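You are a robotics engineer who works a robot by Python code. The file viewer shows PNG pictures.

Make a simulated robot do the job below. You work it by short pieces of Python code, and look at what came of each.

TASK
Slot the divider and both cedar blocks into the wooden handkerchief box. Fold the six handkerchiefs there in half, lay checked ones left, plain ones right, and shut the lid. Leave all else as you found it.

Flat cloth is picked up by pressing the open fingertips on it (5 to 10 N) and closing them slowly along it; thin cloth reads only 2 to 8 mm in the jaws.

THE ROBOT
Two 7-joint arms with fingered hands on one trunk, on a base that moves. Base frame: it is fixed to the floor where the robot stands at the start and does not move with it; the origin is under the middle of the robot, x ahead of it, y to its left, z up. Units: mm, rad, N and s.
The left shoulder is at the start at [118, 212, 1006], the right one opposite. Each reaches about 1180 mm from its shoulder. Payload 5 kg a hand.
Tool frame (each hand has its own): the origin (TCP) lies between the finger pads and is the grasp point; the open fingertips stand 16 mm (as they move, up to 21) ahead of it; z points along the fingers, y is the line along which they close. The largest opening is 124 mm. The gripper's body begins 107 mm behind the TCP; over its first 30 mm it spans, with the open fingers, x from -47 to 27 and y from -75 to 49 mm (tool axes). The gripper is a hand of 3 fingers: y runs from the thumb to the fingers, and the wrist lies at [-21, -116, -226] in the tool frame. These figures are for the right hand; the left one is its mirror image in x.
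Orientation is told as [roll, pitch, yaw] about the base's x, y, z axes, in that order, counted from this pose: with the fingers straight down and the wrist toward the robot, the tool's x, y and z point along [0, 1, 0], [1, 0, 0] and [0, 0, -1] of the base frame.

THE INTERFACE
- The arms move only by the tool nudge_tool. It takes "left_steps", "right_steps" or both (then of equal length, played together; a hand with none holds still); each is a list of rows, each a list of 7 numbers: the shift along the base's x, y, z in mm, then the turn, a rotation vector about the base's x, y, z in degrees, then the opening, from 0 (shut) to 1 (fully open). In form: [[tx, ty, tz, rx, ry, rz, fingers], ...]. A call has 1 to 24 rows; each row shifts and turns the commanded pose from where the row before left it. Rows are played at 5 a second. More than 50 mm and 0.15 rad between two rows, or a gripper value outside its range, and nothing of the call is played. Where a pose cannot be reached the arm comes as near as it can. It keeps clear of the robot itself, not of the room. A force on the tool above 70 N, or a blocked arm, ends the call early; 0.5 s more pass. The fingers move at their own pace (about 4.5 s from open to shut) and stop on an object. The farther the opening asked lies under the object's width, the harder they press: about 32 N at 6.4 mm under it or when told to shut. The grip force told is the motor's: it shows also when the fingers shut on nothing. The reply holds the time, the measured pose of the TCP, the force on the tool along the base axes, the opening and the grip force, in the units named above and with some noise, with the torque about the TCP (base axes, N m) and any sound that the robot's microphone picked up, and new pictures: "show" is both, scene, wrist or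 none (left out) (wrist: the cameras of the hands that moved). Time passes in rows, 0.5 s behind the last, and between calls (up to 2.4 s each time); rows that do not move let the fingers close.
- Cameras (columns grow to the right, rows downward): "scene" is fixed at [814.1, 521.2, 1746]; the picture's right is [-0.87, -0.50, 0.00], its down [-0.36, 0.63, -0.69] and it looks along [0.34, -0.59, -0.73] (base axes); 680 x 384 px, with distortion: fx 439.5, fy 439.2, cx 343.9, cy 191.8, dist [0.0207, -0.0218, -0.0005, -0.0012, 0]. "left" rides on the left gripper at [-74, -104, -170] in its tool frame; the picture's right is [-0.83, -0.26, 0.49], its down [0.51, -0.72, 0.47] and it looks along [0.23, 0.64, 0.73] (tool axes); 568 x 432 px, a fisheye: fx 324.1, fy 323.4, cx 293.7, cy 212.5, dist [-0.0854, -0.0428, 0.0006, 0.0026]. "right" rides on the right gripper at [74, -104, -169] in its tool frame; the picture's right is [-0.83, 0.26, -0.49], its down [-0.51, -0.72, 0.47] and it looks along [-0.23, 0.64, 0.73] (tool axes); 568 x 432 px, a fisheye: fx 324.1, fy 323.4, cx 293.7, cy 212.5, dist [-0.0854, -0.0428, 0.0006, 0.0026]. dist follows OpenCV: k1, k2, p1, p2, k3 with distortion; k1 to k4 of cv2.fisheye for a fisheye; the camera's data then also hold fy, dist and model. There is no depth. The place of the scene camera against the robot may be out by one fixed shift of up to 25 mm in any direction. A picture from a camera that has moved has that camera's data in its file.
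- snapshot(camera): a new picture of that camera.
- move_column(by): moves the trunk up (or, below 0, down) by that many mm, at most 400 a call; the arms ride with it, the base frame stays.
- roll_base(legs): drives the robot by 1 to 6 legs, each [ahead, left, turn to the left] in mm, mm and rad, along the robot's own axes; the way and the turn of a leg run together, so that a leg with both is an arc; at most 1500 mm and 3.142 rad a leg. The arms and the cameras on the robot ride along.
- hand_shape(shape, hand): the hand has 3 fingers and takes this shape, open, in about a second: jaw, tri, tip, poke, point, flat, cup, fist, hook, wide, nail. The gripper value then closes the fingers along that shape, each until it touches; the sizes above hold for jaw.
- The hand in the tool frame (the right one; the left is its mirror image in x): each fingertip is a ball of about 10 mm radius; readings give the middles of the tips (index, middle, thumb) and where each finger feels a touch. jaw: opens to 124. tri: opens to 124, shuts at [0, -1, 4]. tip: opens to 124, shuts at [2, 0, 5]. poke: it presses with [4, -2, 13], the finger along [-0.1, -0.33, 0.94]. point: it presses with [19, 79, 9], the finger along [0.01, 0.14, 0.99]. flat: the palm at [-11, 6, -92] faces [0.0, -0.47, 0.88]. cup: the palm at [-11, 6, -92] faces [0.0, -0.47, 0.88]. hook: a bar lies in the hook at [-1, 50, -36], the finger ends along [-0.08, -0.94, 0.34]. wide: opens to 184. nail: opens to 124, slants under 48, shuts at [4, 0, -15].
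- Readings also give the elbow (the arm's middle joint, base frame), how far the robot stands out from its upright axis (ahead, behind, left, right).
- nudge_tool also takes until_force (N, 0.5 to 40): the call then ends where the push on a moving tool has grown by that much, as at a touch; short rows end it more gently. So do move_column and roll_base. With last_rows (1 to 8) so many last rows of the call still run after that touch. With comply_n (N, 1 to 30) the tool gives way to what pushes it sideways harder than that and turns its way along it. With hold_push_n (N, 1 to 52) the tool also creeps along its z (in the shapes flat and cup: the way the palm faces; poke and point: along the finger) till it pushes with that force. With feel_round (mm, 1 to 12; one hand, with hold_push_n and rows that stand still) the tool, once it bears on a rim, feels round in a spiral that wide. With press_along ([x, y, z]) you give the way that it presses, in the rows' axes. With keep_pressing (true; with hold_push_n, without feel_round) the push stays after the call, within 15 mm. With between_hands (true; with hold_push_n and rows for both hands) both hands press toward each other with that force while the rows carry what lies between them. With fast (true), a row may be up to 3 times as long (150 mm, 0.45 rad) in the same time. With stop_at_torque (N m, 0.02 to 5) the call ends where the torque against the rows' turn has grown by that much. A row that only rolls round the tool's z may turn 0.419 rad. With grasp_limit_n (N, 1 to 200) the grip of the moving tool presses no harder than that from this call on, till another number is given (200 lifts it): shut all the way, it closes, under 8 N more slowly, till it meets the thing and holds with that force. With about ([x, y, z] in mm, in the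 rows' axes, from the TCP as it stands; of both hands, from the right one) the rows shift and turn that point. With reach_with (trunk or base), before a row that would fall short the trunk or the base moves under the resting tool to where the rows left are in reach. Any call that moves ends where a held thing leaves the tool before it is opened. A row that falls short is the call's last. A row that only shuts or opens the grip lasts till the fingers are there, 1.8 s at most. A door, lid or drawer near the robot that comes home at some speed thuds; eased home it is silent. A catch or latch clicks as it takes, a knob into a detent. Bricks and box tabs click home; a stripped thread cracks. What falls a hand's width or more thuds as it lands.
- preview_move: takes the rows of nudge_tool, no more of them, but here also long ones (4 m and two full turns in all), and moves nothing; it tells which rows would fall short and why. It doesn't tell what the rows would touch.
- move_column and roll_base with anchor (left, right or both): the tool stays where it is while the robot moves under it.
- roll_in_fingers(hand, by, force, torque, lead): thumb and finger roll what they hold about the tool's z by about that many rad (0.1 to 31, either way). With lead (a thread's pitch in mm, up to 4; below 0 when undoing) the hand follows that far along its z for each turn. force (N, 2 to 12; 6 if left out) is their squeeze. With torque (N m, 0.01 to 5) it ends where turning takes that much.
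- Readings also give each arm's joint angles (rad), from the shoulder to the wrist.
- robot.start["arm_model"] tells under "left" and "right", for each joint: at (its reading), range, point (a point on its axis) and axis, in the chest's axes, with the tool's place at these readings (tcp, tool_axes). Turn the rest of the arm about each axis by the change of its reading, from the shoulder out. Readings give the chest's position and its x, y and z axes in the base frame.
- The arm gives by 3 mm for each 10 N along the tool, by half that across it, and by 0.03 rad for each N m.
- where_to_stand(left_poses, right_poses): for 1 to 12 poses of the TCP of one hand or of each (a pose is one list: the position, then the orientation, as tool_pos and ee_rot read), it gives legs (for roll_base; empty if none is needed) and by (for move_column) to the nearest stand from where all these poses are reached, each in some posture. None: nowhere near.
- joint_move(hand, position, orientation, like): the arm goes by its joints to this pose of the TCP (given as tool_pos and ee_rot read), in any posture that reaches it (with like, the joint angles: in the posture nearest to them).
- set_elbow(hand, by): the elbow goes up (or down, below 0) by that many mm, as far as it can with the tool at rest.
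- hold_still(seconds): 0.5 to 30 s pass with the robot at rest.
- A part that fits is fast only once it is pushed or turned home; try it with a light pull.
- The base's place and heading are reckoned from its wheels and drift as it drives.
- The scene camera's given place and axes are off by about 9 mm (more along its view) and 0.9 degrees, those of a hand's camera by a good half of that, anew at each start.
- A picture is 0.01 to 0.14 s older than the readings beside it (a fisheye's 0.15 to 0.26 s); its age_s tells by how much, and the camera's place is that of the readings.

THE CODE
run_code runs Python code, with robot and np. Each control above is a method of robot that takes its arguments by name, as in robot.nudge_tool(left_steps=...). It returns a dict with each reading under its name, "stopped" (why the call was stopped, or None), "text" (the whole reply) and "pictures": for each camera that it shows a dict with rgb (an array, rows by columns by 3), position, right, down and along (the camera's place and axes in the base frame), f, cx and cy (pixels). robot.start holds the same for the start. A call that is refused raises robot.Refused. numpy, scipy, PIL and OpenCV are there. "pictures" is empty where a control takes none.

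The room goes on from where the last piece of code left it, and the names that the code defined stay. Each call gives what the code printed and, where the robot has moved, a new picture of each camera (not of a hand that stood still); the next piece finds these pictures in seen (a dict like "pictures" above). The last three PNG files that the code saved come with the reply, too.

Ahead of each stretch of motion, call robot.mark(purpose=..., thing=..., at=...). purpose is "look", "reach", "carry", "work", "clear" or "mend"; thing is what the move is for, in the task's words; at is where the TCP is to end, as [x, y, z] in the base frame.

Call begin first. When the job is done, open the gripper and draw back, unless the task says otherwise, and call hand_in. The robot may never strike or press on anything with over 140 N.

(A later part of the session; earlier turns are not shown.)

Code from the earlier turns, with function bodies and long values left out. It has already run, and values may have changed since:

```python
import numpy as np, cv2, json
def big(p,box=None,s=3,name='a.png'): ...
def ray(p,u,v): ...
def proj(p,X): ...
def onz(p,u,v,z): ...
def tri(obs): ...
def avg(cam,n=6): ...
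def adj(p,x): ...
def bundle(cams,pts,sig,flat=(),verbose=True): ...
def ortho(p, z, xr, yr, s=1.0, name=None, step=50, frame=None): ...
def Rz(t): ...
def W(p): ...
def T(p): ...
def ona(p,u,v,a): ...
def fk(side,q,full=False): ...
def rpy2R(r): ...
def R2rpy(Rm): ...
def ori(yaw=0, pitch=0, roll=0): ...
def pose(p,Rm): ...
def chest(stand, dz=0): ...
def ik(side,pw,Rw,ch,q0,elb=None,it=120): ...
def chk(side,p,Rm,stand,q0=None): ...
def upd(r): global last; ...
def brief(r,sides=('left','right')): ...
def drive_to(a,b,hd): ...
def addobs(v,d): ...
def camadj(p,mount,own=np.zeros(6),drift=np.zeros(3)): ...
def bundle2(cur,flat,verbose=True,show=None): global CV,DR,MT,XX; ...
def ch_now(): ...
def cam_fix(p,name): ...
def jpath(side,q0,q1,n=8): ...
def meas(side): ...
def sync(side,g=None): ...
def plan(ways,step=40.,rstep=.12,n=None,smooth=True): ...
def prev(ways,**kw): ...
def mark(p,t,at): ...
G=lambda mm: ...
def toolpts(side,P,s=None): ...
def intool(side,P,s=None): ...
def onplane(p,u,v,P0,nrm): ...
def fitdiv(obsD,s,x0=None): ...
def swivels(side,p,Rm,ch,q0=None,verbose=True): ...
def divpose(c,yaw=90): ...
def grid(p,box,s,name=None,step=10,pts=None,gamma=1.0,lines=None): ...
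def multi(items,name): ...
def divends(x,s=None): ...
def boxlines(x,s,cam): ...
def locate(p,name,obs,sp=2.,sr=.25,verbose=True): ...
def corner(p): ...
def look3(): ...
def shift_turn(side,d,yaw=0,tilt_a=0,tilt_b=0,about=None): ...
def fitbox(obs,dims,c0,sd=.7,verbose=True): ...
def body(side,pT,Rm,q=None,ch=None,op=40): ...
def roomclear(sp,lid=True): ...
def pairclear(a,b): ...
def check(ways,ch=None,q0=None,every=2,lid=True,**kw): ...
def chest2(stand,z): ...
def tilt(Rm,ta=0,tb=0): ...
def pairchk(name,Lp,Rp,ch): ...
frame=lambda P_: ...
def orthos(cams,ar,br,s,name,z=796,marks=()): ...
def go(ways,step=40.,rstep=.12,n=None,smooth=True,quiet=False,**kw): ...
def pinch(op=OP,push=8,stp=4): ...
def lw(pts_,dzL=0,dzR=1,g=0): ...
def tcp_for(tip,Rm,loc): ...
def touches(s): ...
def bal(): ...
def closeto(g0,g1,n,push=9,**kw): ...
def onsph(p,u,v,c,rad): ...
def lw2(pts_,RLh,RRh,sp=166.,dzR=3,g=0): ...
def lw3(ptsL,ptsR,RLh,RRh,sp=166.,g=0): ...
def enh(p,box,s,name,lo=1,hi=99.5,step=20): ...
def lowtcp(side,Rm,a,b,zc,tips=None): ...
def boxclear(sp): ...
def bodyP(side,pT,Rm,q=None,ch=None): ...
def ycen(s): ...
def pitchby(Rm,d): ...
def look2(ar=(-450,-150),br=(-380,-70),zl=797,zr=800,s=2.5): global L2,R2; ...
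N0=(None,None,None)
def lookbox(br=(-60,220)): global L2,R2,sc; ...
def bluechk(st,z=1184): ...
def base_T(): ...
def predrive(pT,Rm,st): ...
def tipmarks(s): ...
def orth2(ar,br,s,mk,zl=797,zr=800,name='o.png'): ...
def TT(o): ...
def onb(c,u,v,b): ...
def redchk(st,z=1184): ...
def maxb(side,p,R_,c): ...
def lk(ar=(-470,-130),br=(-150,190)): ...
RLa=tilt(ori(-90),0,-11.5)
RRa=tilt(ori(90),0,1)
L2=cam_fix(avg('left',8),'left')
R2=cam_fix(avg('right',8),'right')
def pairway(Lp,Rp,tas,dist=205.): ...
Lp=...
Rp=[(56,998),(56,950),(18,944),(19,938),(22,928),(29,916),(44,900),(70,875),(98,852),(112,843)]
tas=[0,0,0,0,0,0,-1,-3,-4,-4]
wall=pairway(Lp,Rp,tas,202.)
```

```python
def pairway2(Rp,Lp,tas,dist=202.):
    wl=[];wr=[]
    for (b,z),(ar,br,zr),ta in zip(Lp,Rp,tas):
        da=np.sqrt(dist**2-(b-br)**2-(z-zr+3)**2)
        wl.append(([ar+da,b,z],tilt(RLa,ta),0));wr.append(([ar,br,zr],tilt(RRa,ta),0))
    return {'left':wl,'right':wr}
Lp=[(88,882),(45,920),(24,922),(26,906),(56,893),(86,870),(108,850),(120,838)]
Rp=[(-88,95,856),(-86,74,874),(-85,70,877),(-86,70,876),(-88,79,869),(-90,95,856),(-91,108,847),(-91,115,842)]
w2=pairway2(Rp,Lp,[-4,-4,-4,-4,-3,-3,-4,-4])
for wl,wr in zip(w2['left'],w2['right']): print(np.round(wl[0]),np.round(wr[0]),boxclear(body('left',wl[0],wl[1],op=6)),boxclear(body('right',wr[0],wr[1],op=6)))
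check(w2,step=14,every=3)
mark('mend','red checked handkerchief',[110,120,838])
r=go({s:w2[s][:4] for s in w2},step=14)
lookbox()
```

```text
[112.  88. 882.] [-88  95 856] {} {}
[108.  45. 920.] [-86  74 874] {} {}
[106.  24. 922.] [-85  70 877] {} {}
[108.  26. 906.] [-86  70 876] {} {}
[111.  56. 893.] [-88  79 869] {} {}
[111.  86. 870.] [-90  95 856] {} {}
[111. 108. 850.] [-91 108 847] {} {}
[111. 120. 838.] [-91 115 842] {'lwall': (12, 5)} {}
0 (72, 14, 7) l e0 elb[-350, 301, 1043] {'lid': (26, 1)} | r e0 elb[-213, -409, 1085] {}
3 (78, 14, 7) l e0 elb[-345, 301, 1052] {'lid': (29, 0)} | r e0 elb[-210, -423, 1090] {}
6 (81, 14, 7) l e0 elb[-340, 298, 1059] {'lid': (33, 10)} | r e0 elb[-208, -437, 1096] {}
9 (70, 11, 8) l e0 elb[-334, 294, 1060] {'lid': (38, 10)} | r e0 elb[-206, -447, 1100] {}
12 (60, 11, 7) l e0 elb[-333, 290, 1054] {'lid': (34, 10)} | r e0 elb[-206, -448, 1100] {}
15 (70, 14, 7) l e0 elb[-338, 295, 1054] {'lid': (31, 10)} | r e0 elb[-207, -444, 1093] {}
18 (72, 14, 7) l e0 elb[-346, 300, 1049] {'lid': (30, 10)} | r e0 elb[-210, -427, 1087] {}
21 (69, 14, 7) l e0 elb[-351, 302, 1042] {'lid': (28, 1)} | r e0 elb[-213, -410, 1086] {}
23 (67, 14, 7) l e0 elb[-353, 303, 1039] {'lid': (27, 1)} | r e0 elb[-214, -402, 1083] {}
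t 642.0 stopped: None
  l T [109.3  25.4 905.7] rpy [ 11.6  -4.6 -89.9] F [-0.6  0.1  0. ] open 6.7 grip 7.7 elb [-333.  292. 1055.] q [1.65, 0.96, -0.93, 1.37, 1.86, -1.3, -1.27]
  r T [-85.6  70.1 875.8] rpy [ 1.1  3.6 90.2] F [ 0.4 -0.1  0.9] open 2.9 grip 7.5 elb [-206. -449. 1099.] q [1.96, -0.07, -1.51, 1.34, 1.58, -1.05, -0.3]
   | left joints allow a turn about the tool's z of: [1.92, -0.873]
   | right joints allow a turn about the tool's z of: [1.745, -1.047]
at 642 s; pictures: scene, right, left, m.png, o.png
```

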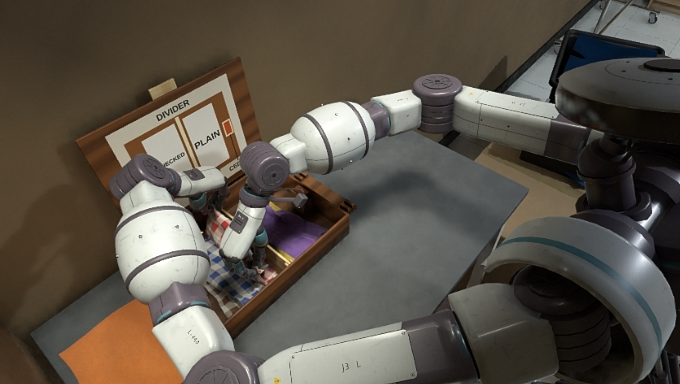

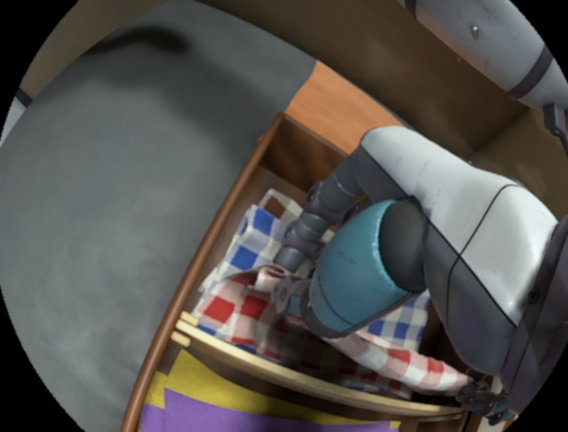

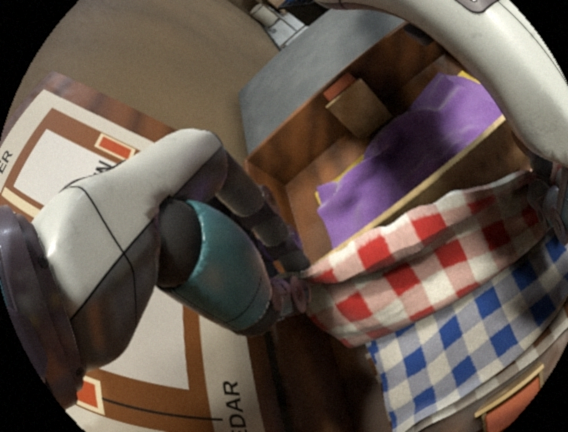

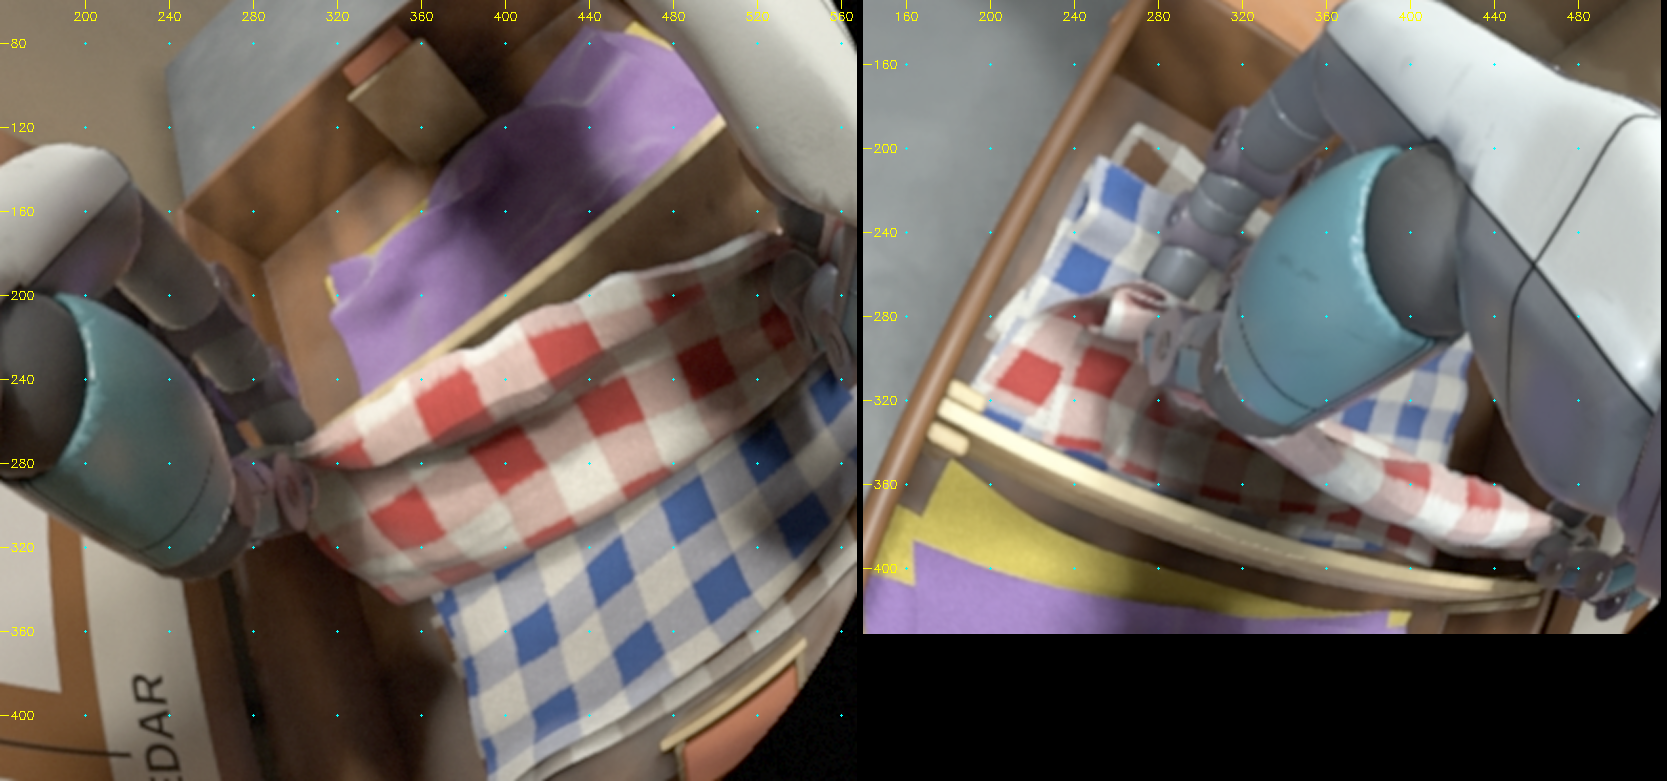

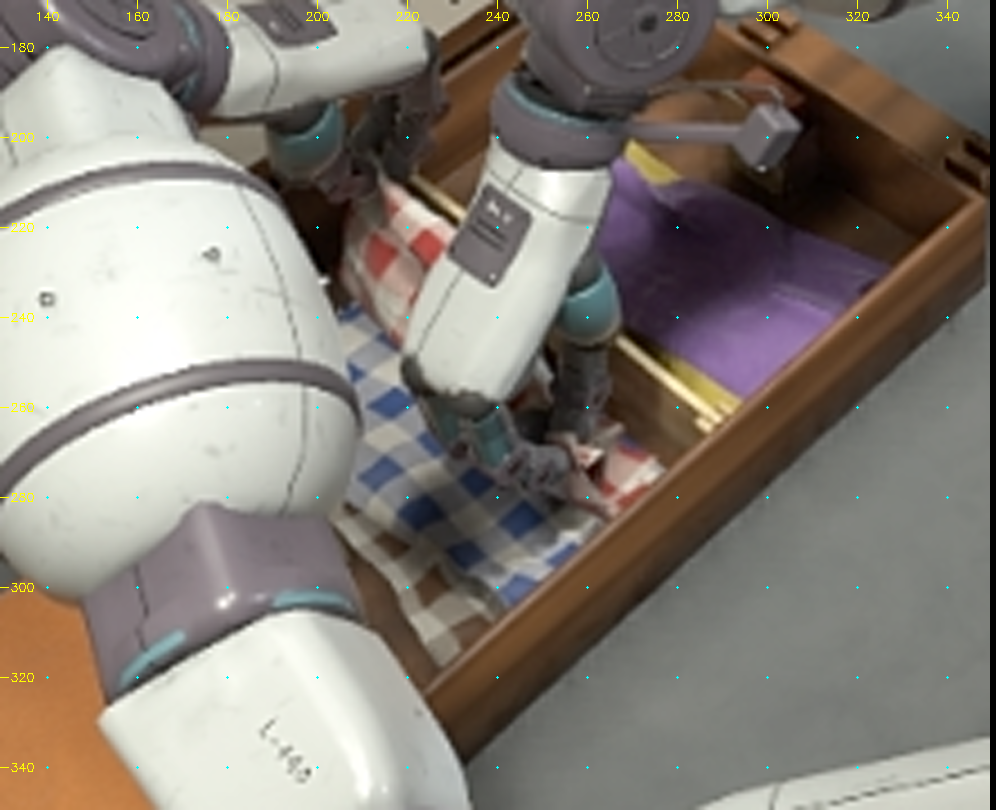

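```python
multi([(R2,(290,310,480,425),7.5,dict(step=20,gamma=.5))],'m.png')
for nm,u,v in [('corner',410,397),('b',395,378),('hem',365,380),('hem2',350,376)]:
    print(nm,[T(onz(R2,u,v,z)).round().tolist() for z in (808,816,824,840)])
```

```text
corner [[116.0, 26.0, 808.0], [107.0, 24.0, 816.0], [98.0, 23.0, 824.0], [81.0, 19.0, 840.0]]
b [[83.0, 44.0, 808.0], [76.0, 42.0, 816.0], [68.0, 40.0, 824.0], [53.0, 36.0, 840.0]]
hem [[43.0, 33.0, 808.0], [36.0, 31.0, 816.0], [30.0, 30.0, 824.0], [17.0, 26.0, 840.0]]
hem2 [[24.0, 33.0, 808.0], [18.0, 31.0, 816.0], [12.0, 29.0, 824.0], [1.0, 26.0, 840.0]]
at 642 s; pictures: m.png
```

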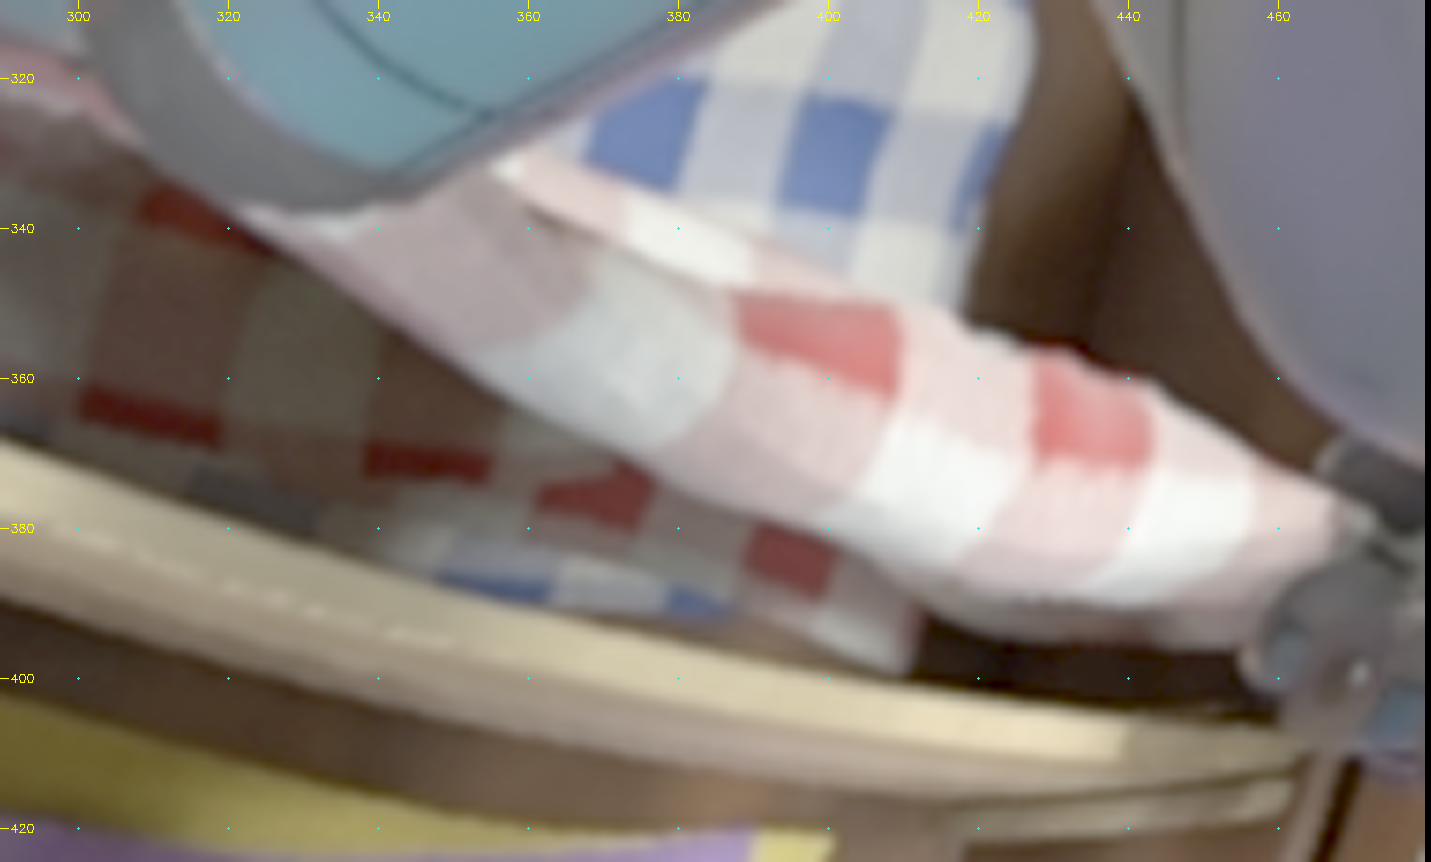

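```python
w2=pairway2([(-84,60,888),(-83,55,892)],[(24,930),(18,941)],[-6,-8])
for wl,wr in zip(w2['left'],w2['right']): print(np.round(wl[0]),np.round(wr[0]),boxclear(body('left',wl[0],wl[1],op=6)),boxclear(body('right',wr[0],wr[1],op=6)))
check(w2,step=14,every=3)
r=go(w2,step=12)
lookbox()
multi([(R2,(270,290,480,425),7,dict(step=20,gamma=.5))],'z.png')
```

```text
[110.  24. 930.] [-84  60 888] {} {}
[109.  18. 941.] [-83  55 892] {} {}
0 (65, 11, 7) l e0 elb[-332, 292, 1059] {'lid': (34, 10)} | r e0 elb[-205, -449, 1107] {}
2 (70, 11, 8) l e0 elb[-331, 292, 1062] {'lid': (36, 10)} | r e0 elb[-203, -447, 1121] {}
t 643.7 stopped: None
  l T [109.  17. 941.] rpy [ 11.6  -8.5 -89.8] F [-0.2  0.2  0. ] open 6.7 grip 7.8 elb [-331.  291. 1059.] q [1.66, 0.95, -0.88, 1.36, 1.92, -1.32, -1.26]
  r T [-82.5  55.5 891.8] rpy [ 1.3  7.7 90.2] F [ 0.3 -0.3  0.3] open 2.9 grip 7.2 elb [-203. -447. 1121.] q [2.01, -0.08, -1.52, 1.33, 1.61, -1.11, -0.29]
   | left joints allow a turn about the tool's z of: [1.92, -0.873]
   | right joints allow a turn about the tool's z of: [1.745, -1.047]
at 644 s; pictures: scene, right, left, m.png, o.png, z.png
```

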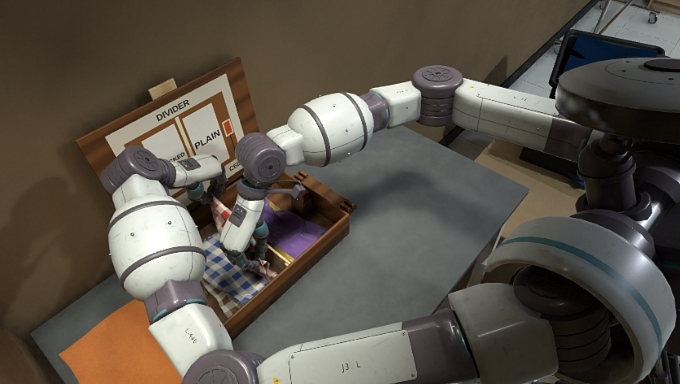

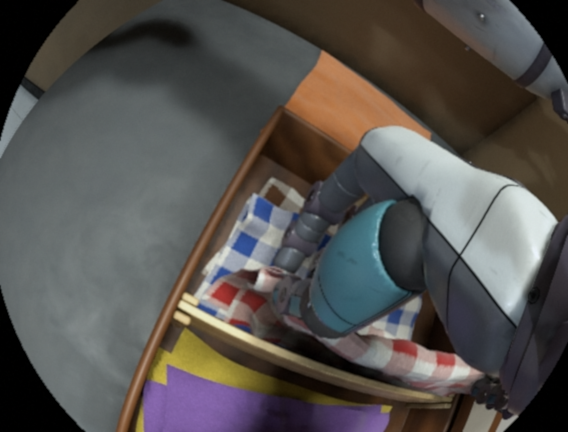

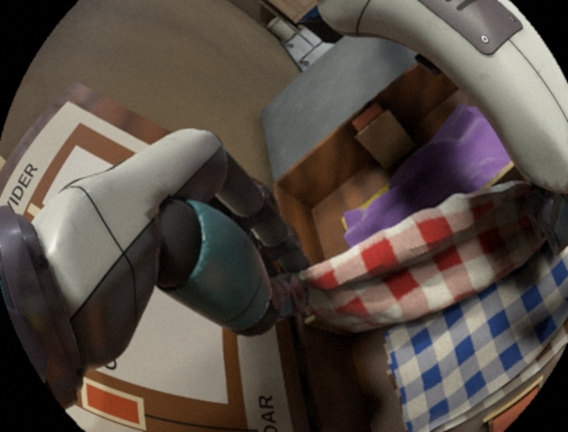

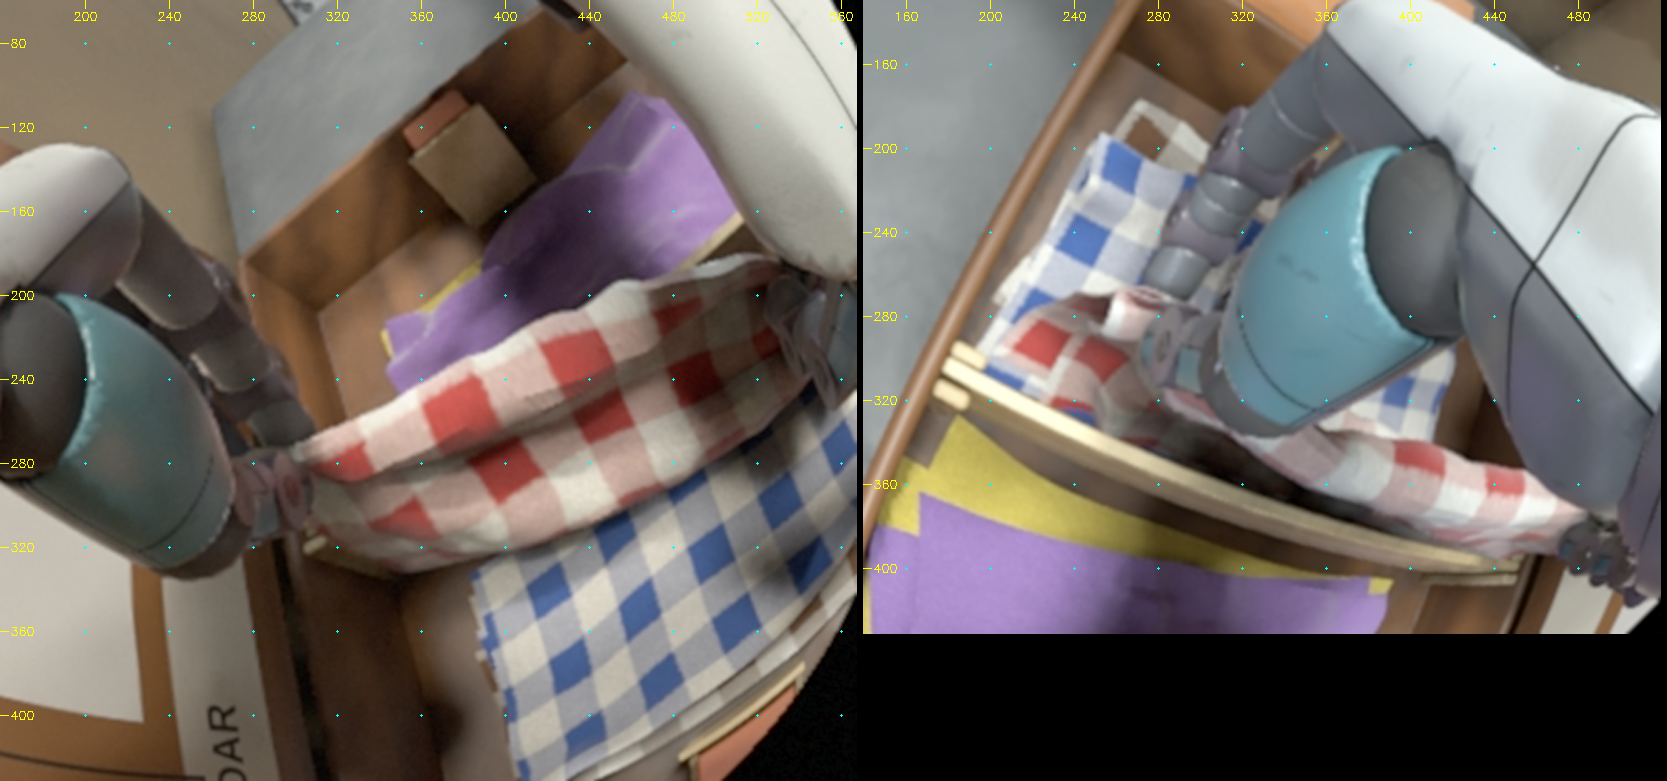

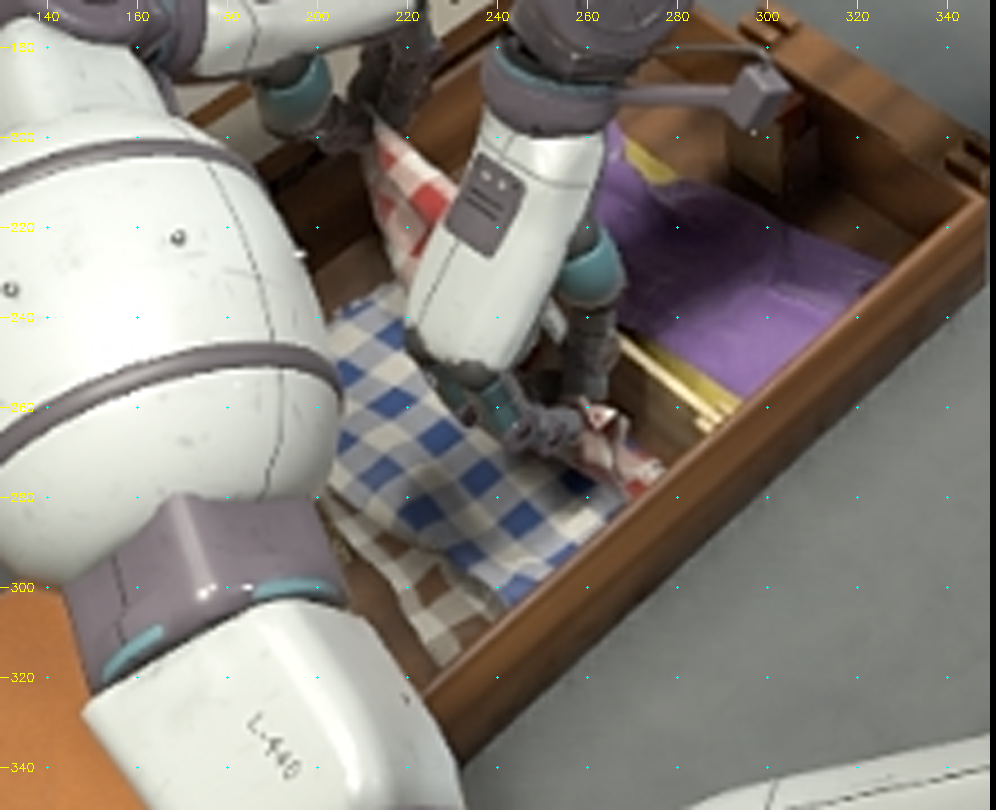

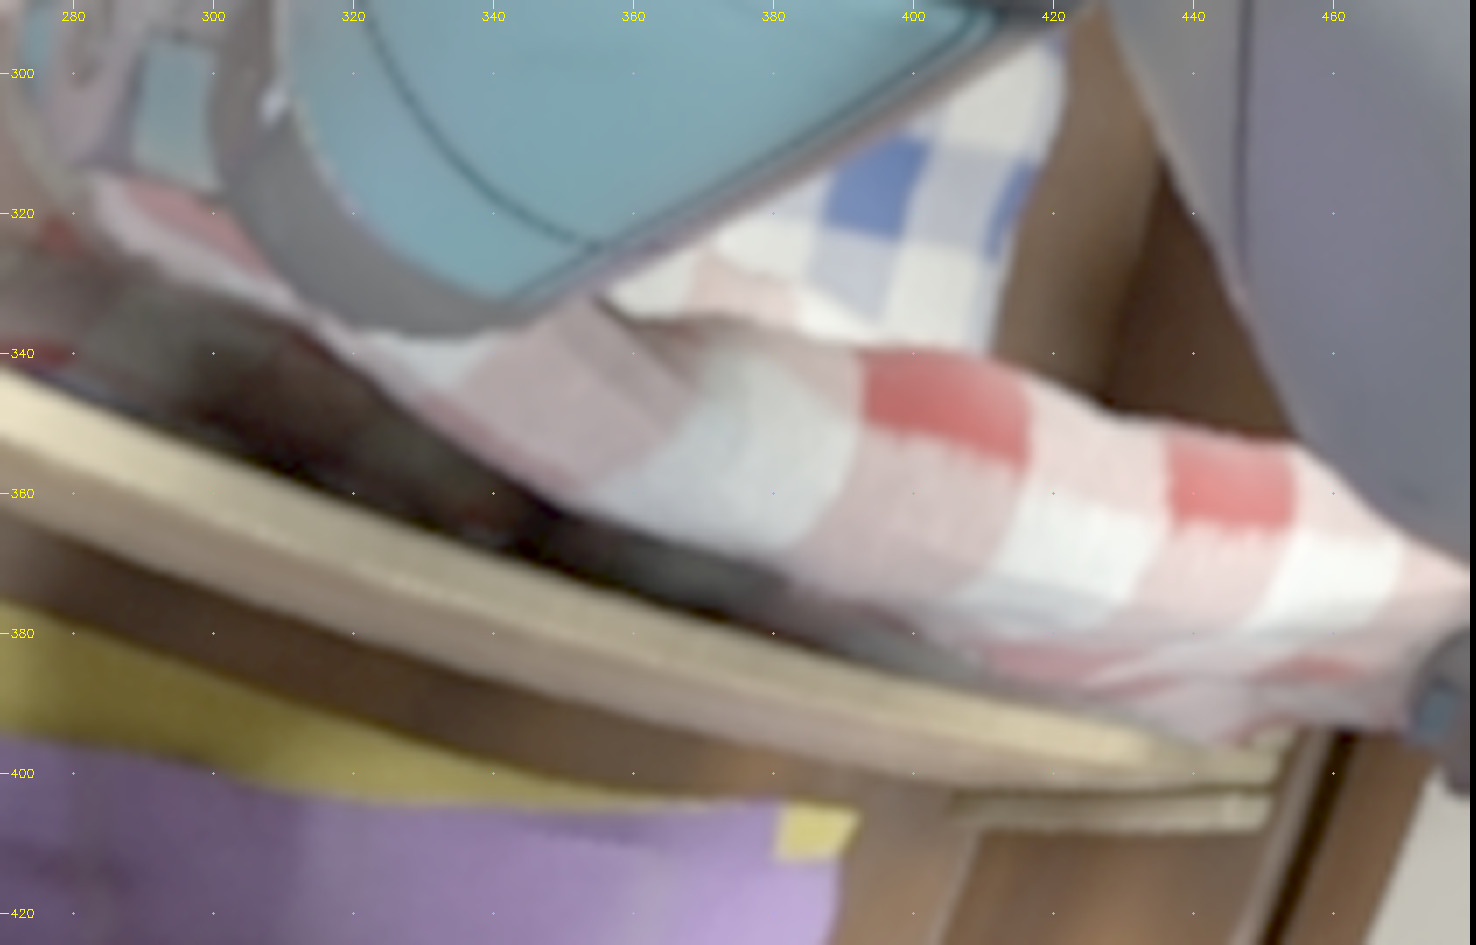

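```python
w2=pairway2([(-83,56,890),(-84,62,885),(-86,76,872),(-88,94,857),(-90,107,847),(-90,113,842)],[(19,924),(34,914),(57,894),(85,868),(105,848),(116,838)],[-8,-7,-5,-4,-4,-4])
mark('carry','red checked handkerchief',[112,116,838])
r=go(w2,step=12)
lookbox()
orthos([R2,L2],(-160,160),(-30,200),3.2,'o.png',z=811)
```

```text
t 647.4 stopped: None
  l T [112.  115.2 837.3] rpy [ 11.5  -4.4 -89.9] F [-0.3 -0.1  0. ] open 6.7 grip 7.1 elb [-351.  302. 1040.] q [1.57, 0.98, -0.91, 1.2, 1.92, -1.32, -1.5]
  r T [-89.7 113.3 841.6] rpy [ 1.1  3.6 90.3] F [ 0.6 -0.4  1. ] open 2.9 grip 7.7 elb [-214. -405. 1084.] q [1.93, -0.17, -1.54, 1.23, 1.56, -1.01, -0.32]
   | left joints allow a turn about the tool's z of: [1.745, -1.396]
   | right joints allow a turn about the tool's z of: [1.745, -0.698]
at 647 s; pictures: scene, right, left, m.png, o.png
```

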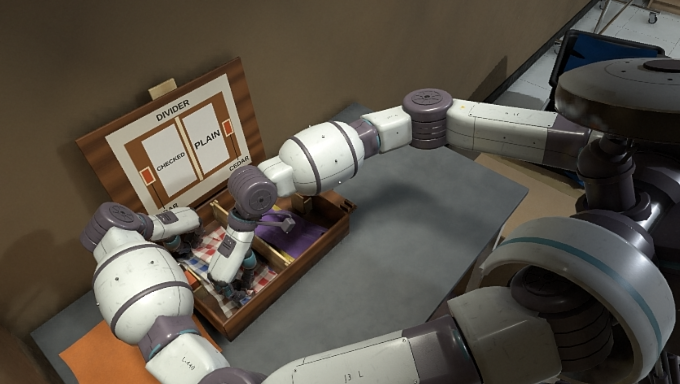

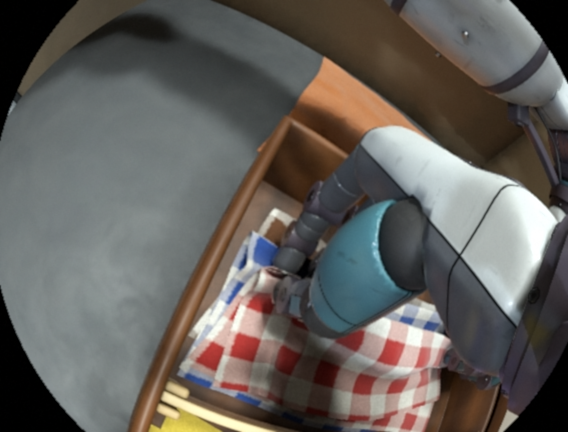

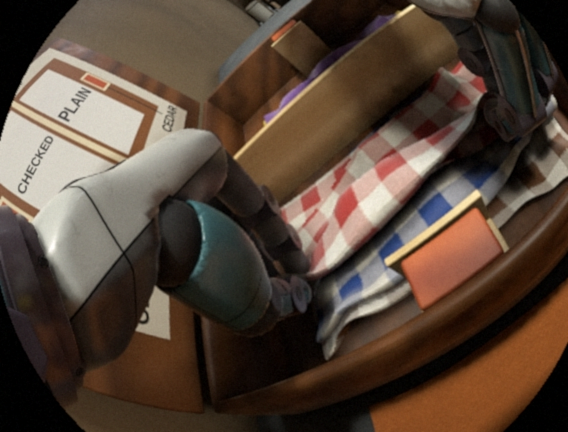

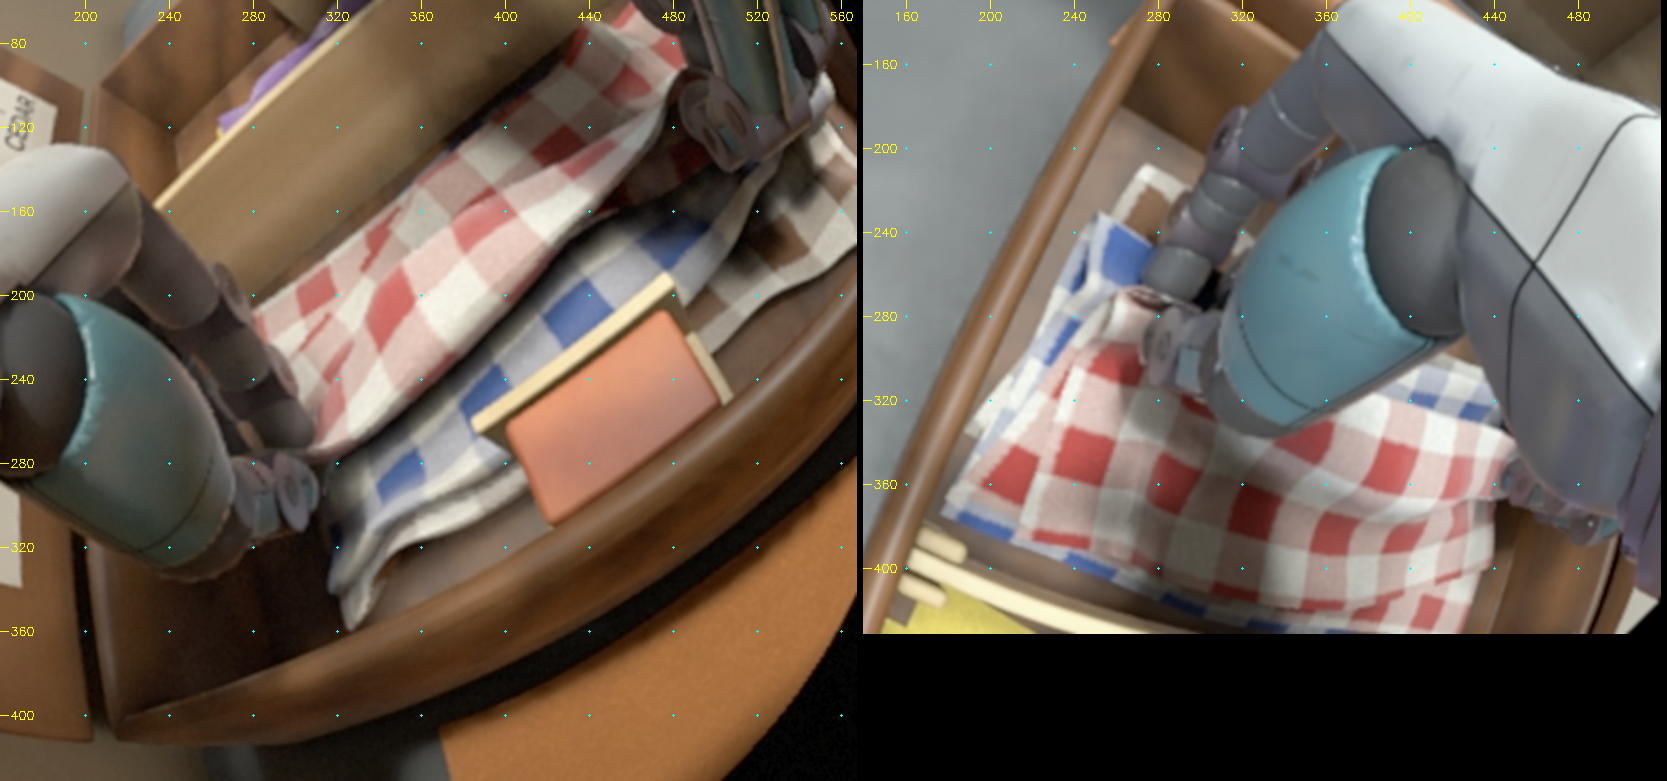

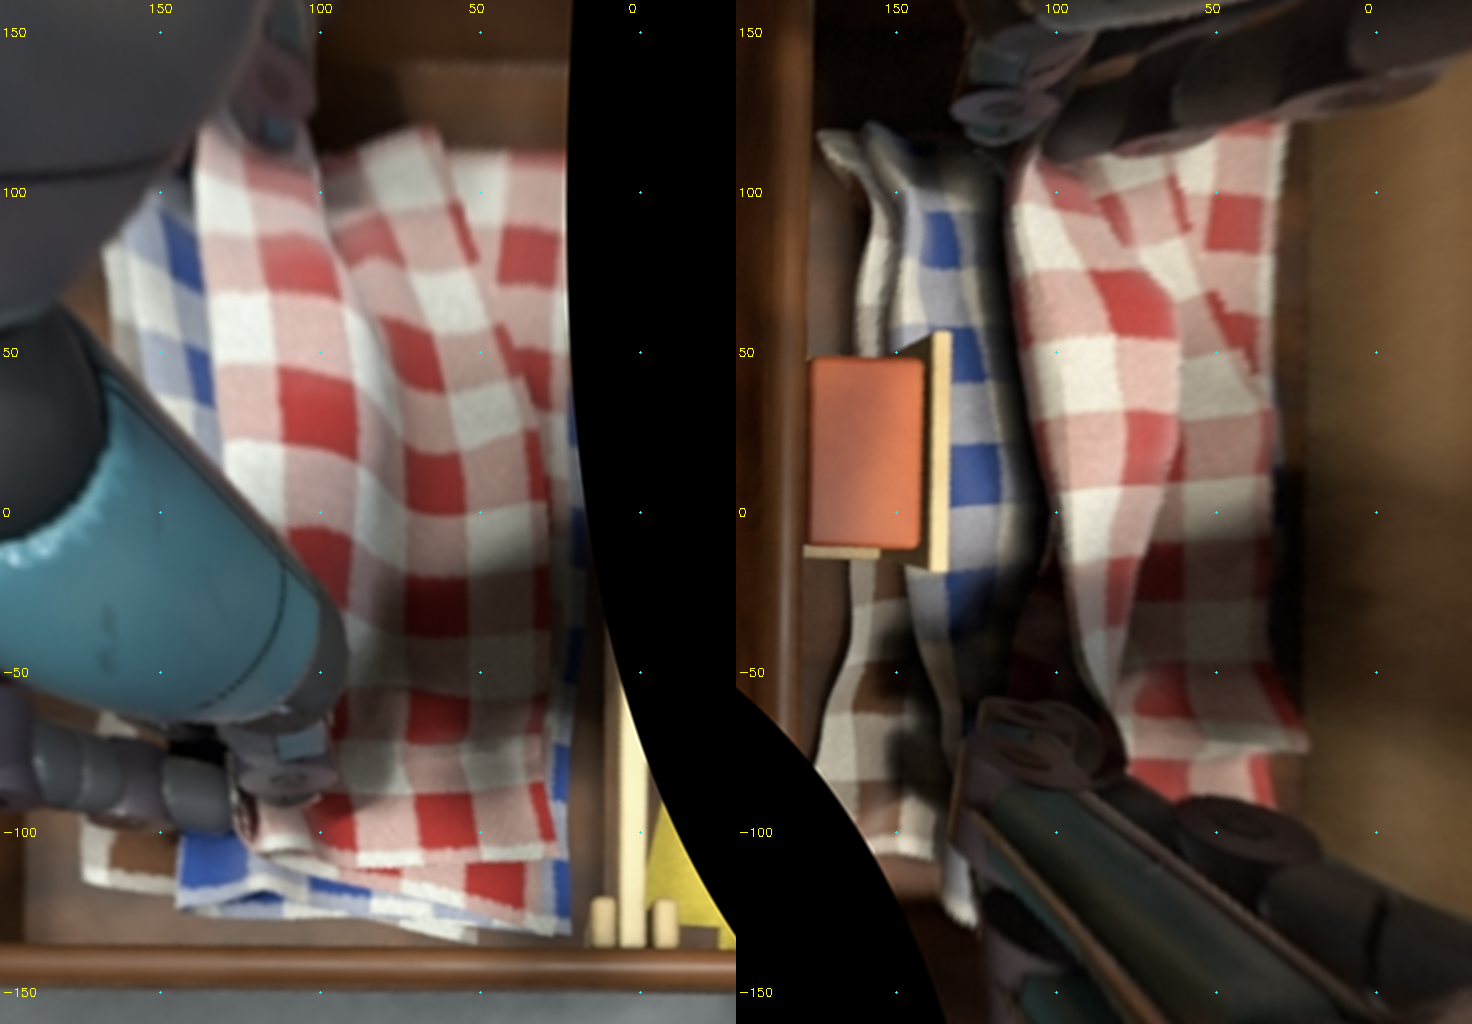

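```python
mark('clear','red checked handkerchief',[105,105,880])
RLe=tilt(RLa,-4);RRe=tilt(RRa,-4)
r=go({'left':[([112,118,835],None,G(20)),([111,120,850],None,None),([104,112,885],None,None)],'right':[([-90,115,839],None,G(22)),([-90,119,855],None,None),([-92,112,895],None,None)]},n=[6,3,4])
lookbox()
orthos([R2,L2],(-160,160),(-30,200),3.2,'o.png',z=811)
```

```text
t 650.6 stopped: None
  l T [104.3 111.3 884.8] rpy [ 11.5  -4.4 -89.9] F [-0.4  0.   0.4] open 20.4 grip 0.0 elb [-356.  310. 1054.] q [1.6, 1.01, -0.88, 1.26, 1.91, -1.36, -1.43]
  r T [-91.2 112.3 895. ] rpy [ 1.1  3.6 90.2] F [ 0.4 -0.4  0.6] open 23.0 grip 0.1 elb [-208. -408. 1113.] q [1.99, -0.16, -1.5, 1.26, 1.59, -1.06, -0.29]
   | left joints allow a turn about the tool's z of: [1.745, -1.396]
   | right joints allow a turn about the tool's z of: [1.745, -0.873]
at 651 s; pictures: scene, right, left, m.png, o.png
```

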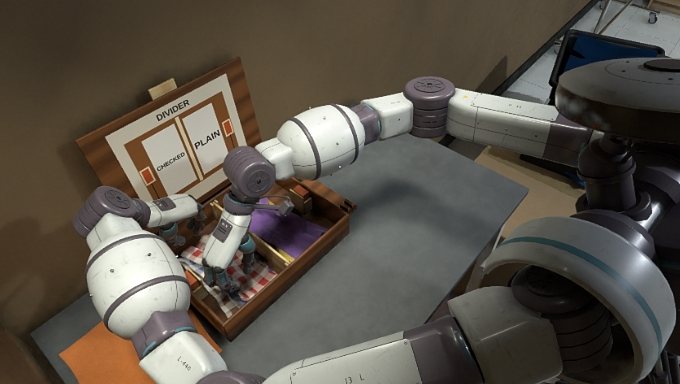

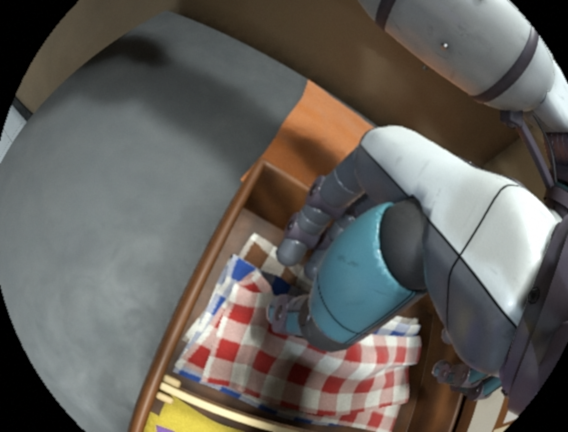

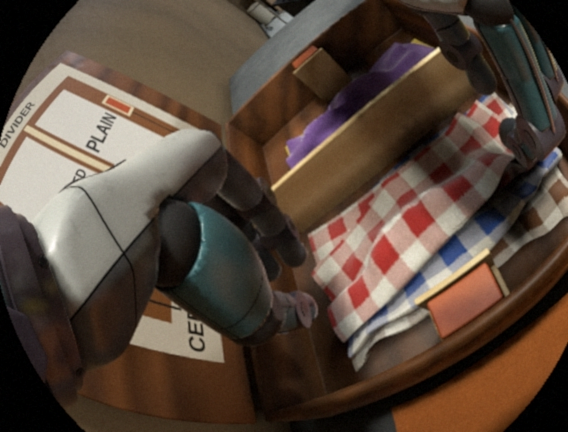

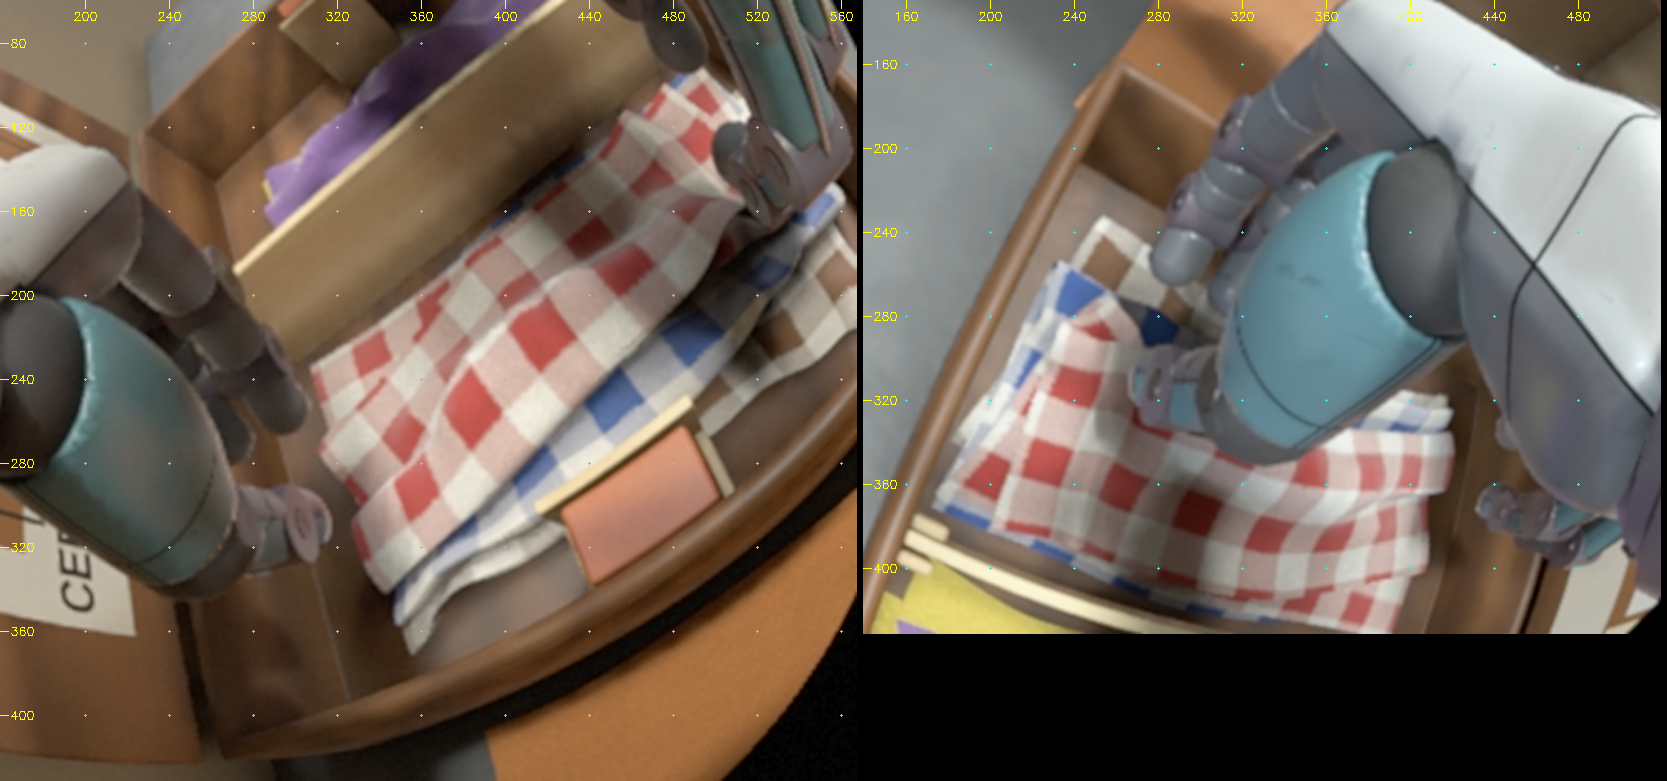

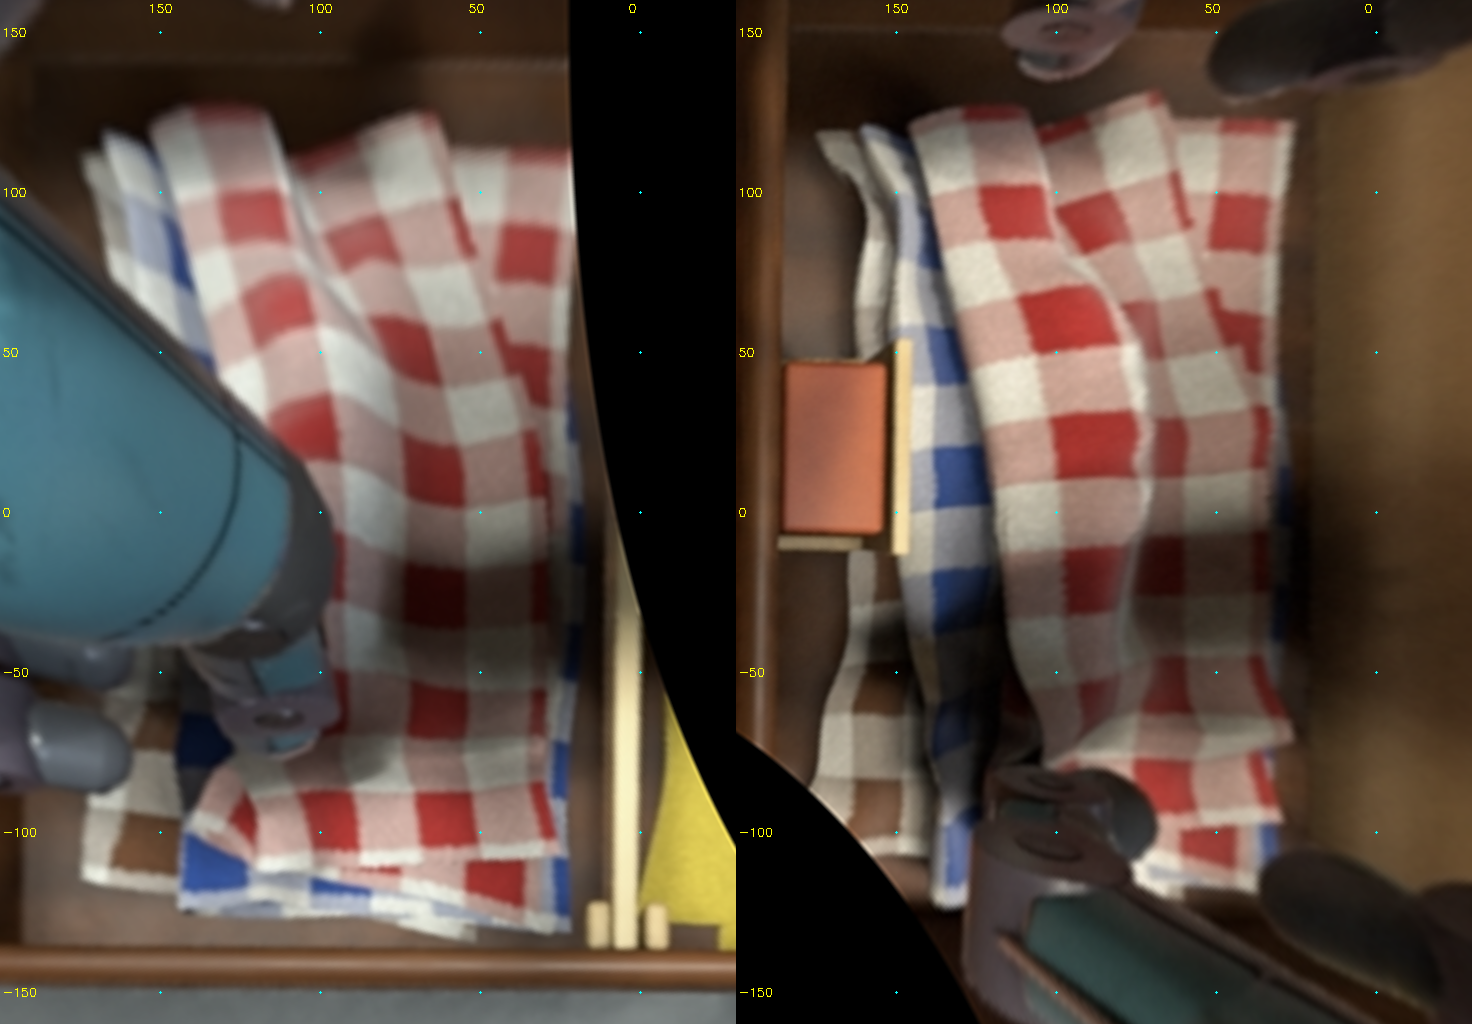

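```python
RLs=tilt(ori(-90,2.8),0,-11.5)
for p,op in (([110,103,826],25),([110,91,826],49)): print(boxclear(body('left',p,RLs,op=op)))
mark('work','red checked handkerchief',[110,92,826])
r=go({'left':[([110,103,850],RLs,G(25)),([110,103,831],None,None)]},step=[14,7],quiet=True)
r=go({'left':[N0]},n=[5],hold_push_n=5,press_along=[0,0,-1])
bal();print(np.round(tipmarks('left')))
lookbox()
orthos([R2,L2],(-160,160),(-30,200),3.2,'o.png',z=811,marks=tipmarks('left'))
```

```text
{}
{'div': (12, 1)}
t 653.5 stopped: None
  l T [110.7 102.1 823.4] rpy [ 11.9  -3.4 -90.4] F [-0.5  0.   4. ] open 25.9 grip 0.1 elb [-352.  299. 1033.] q [1.55, 0.97, -0.91, 1.23, 1.89, -1.3, -1.49]
   | left_mean force: [-0.4, 0.07, 1.23]
   | right_mean force: [0.39, -0.43, 0.86]
   | left joints allow a turn about the tool's z of: [1.571, -1.047]
left F [ 0.3  0.2 -4. ] load centre y -39 [False, False, False] open 25.9  [[-8.4, 21.6, 4.9], [14.2, 22.2, 5.0], [0.3, -23.3, 3.4]]
right F [-0.2 -0.3 -0.9] load centre y nan [False, False, False] open 23.0  [[8.6, 20.4, 4.3], [-16.0, 21.7, 5.0], [-0.5, -21.7, 3.7]]
[[102.  78. 807.]
 [127.  78. 812.]
 [110. 129. 805.]]
at 653 s; pictures: scene, left, m.png, o.png
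```

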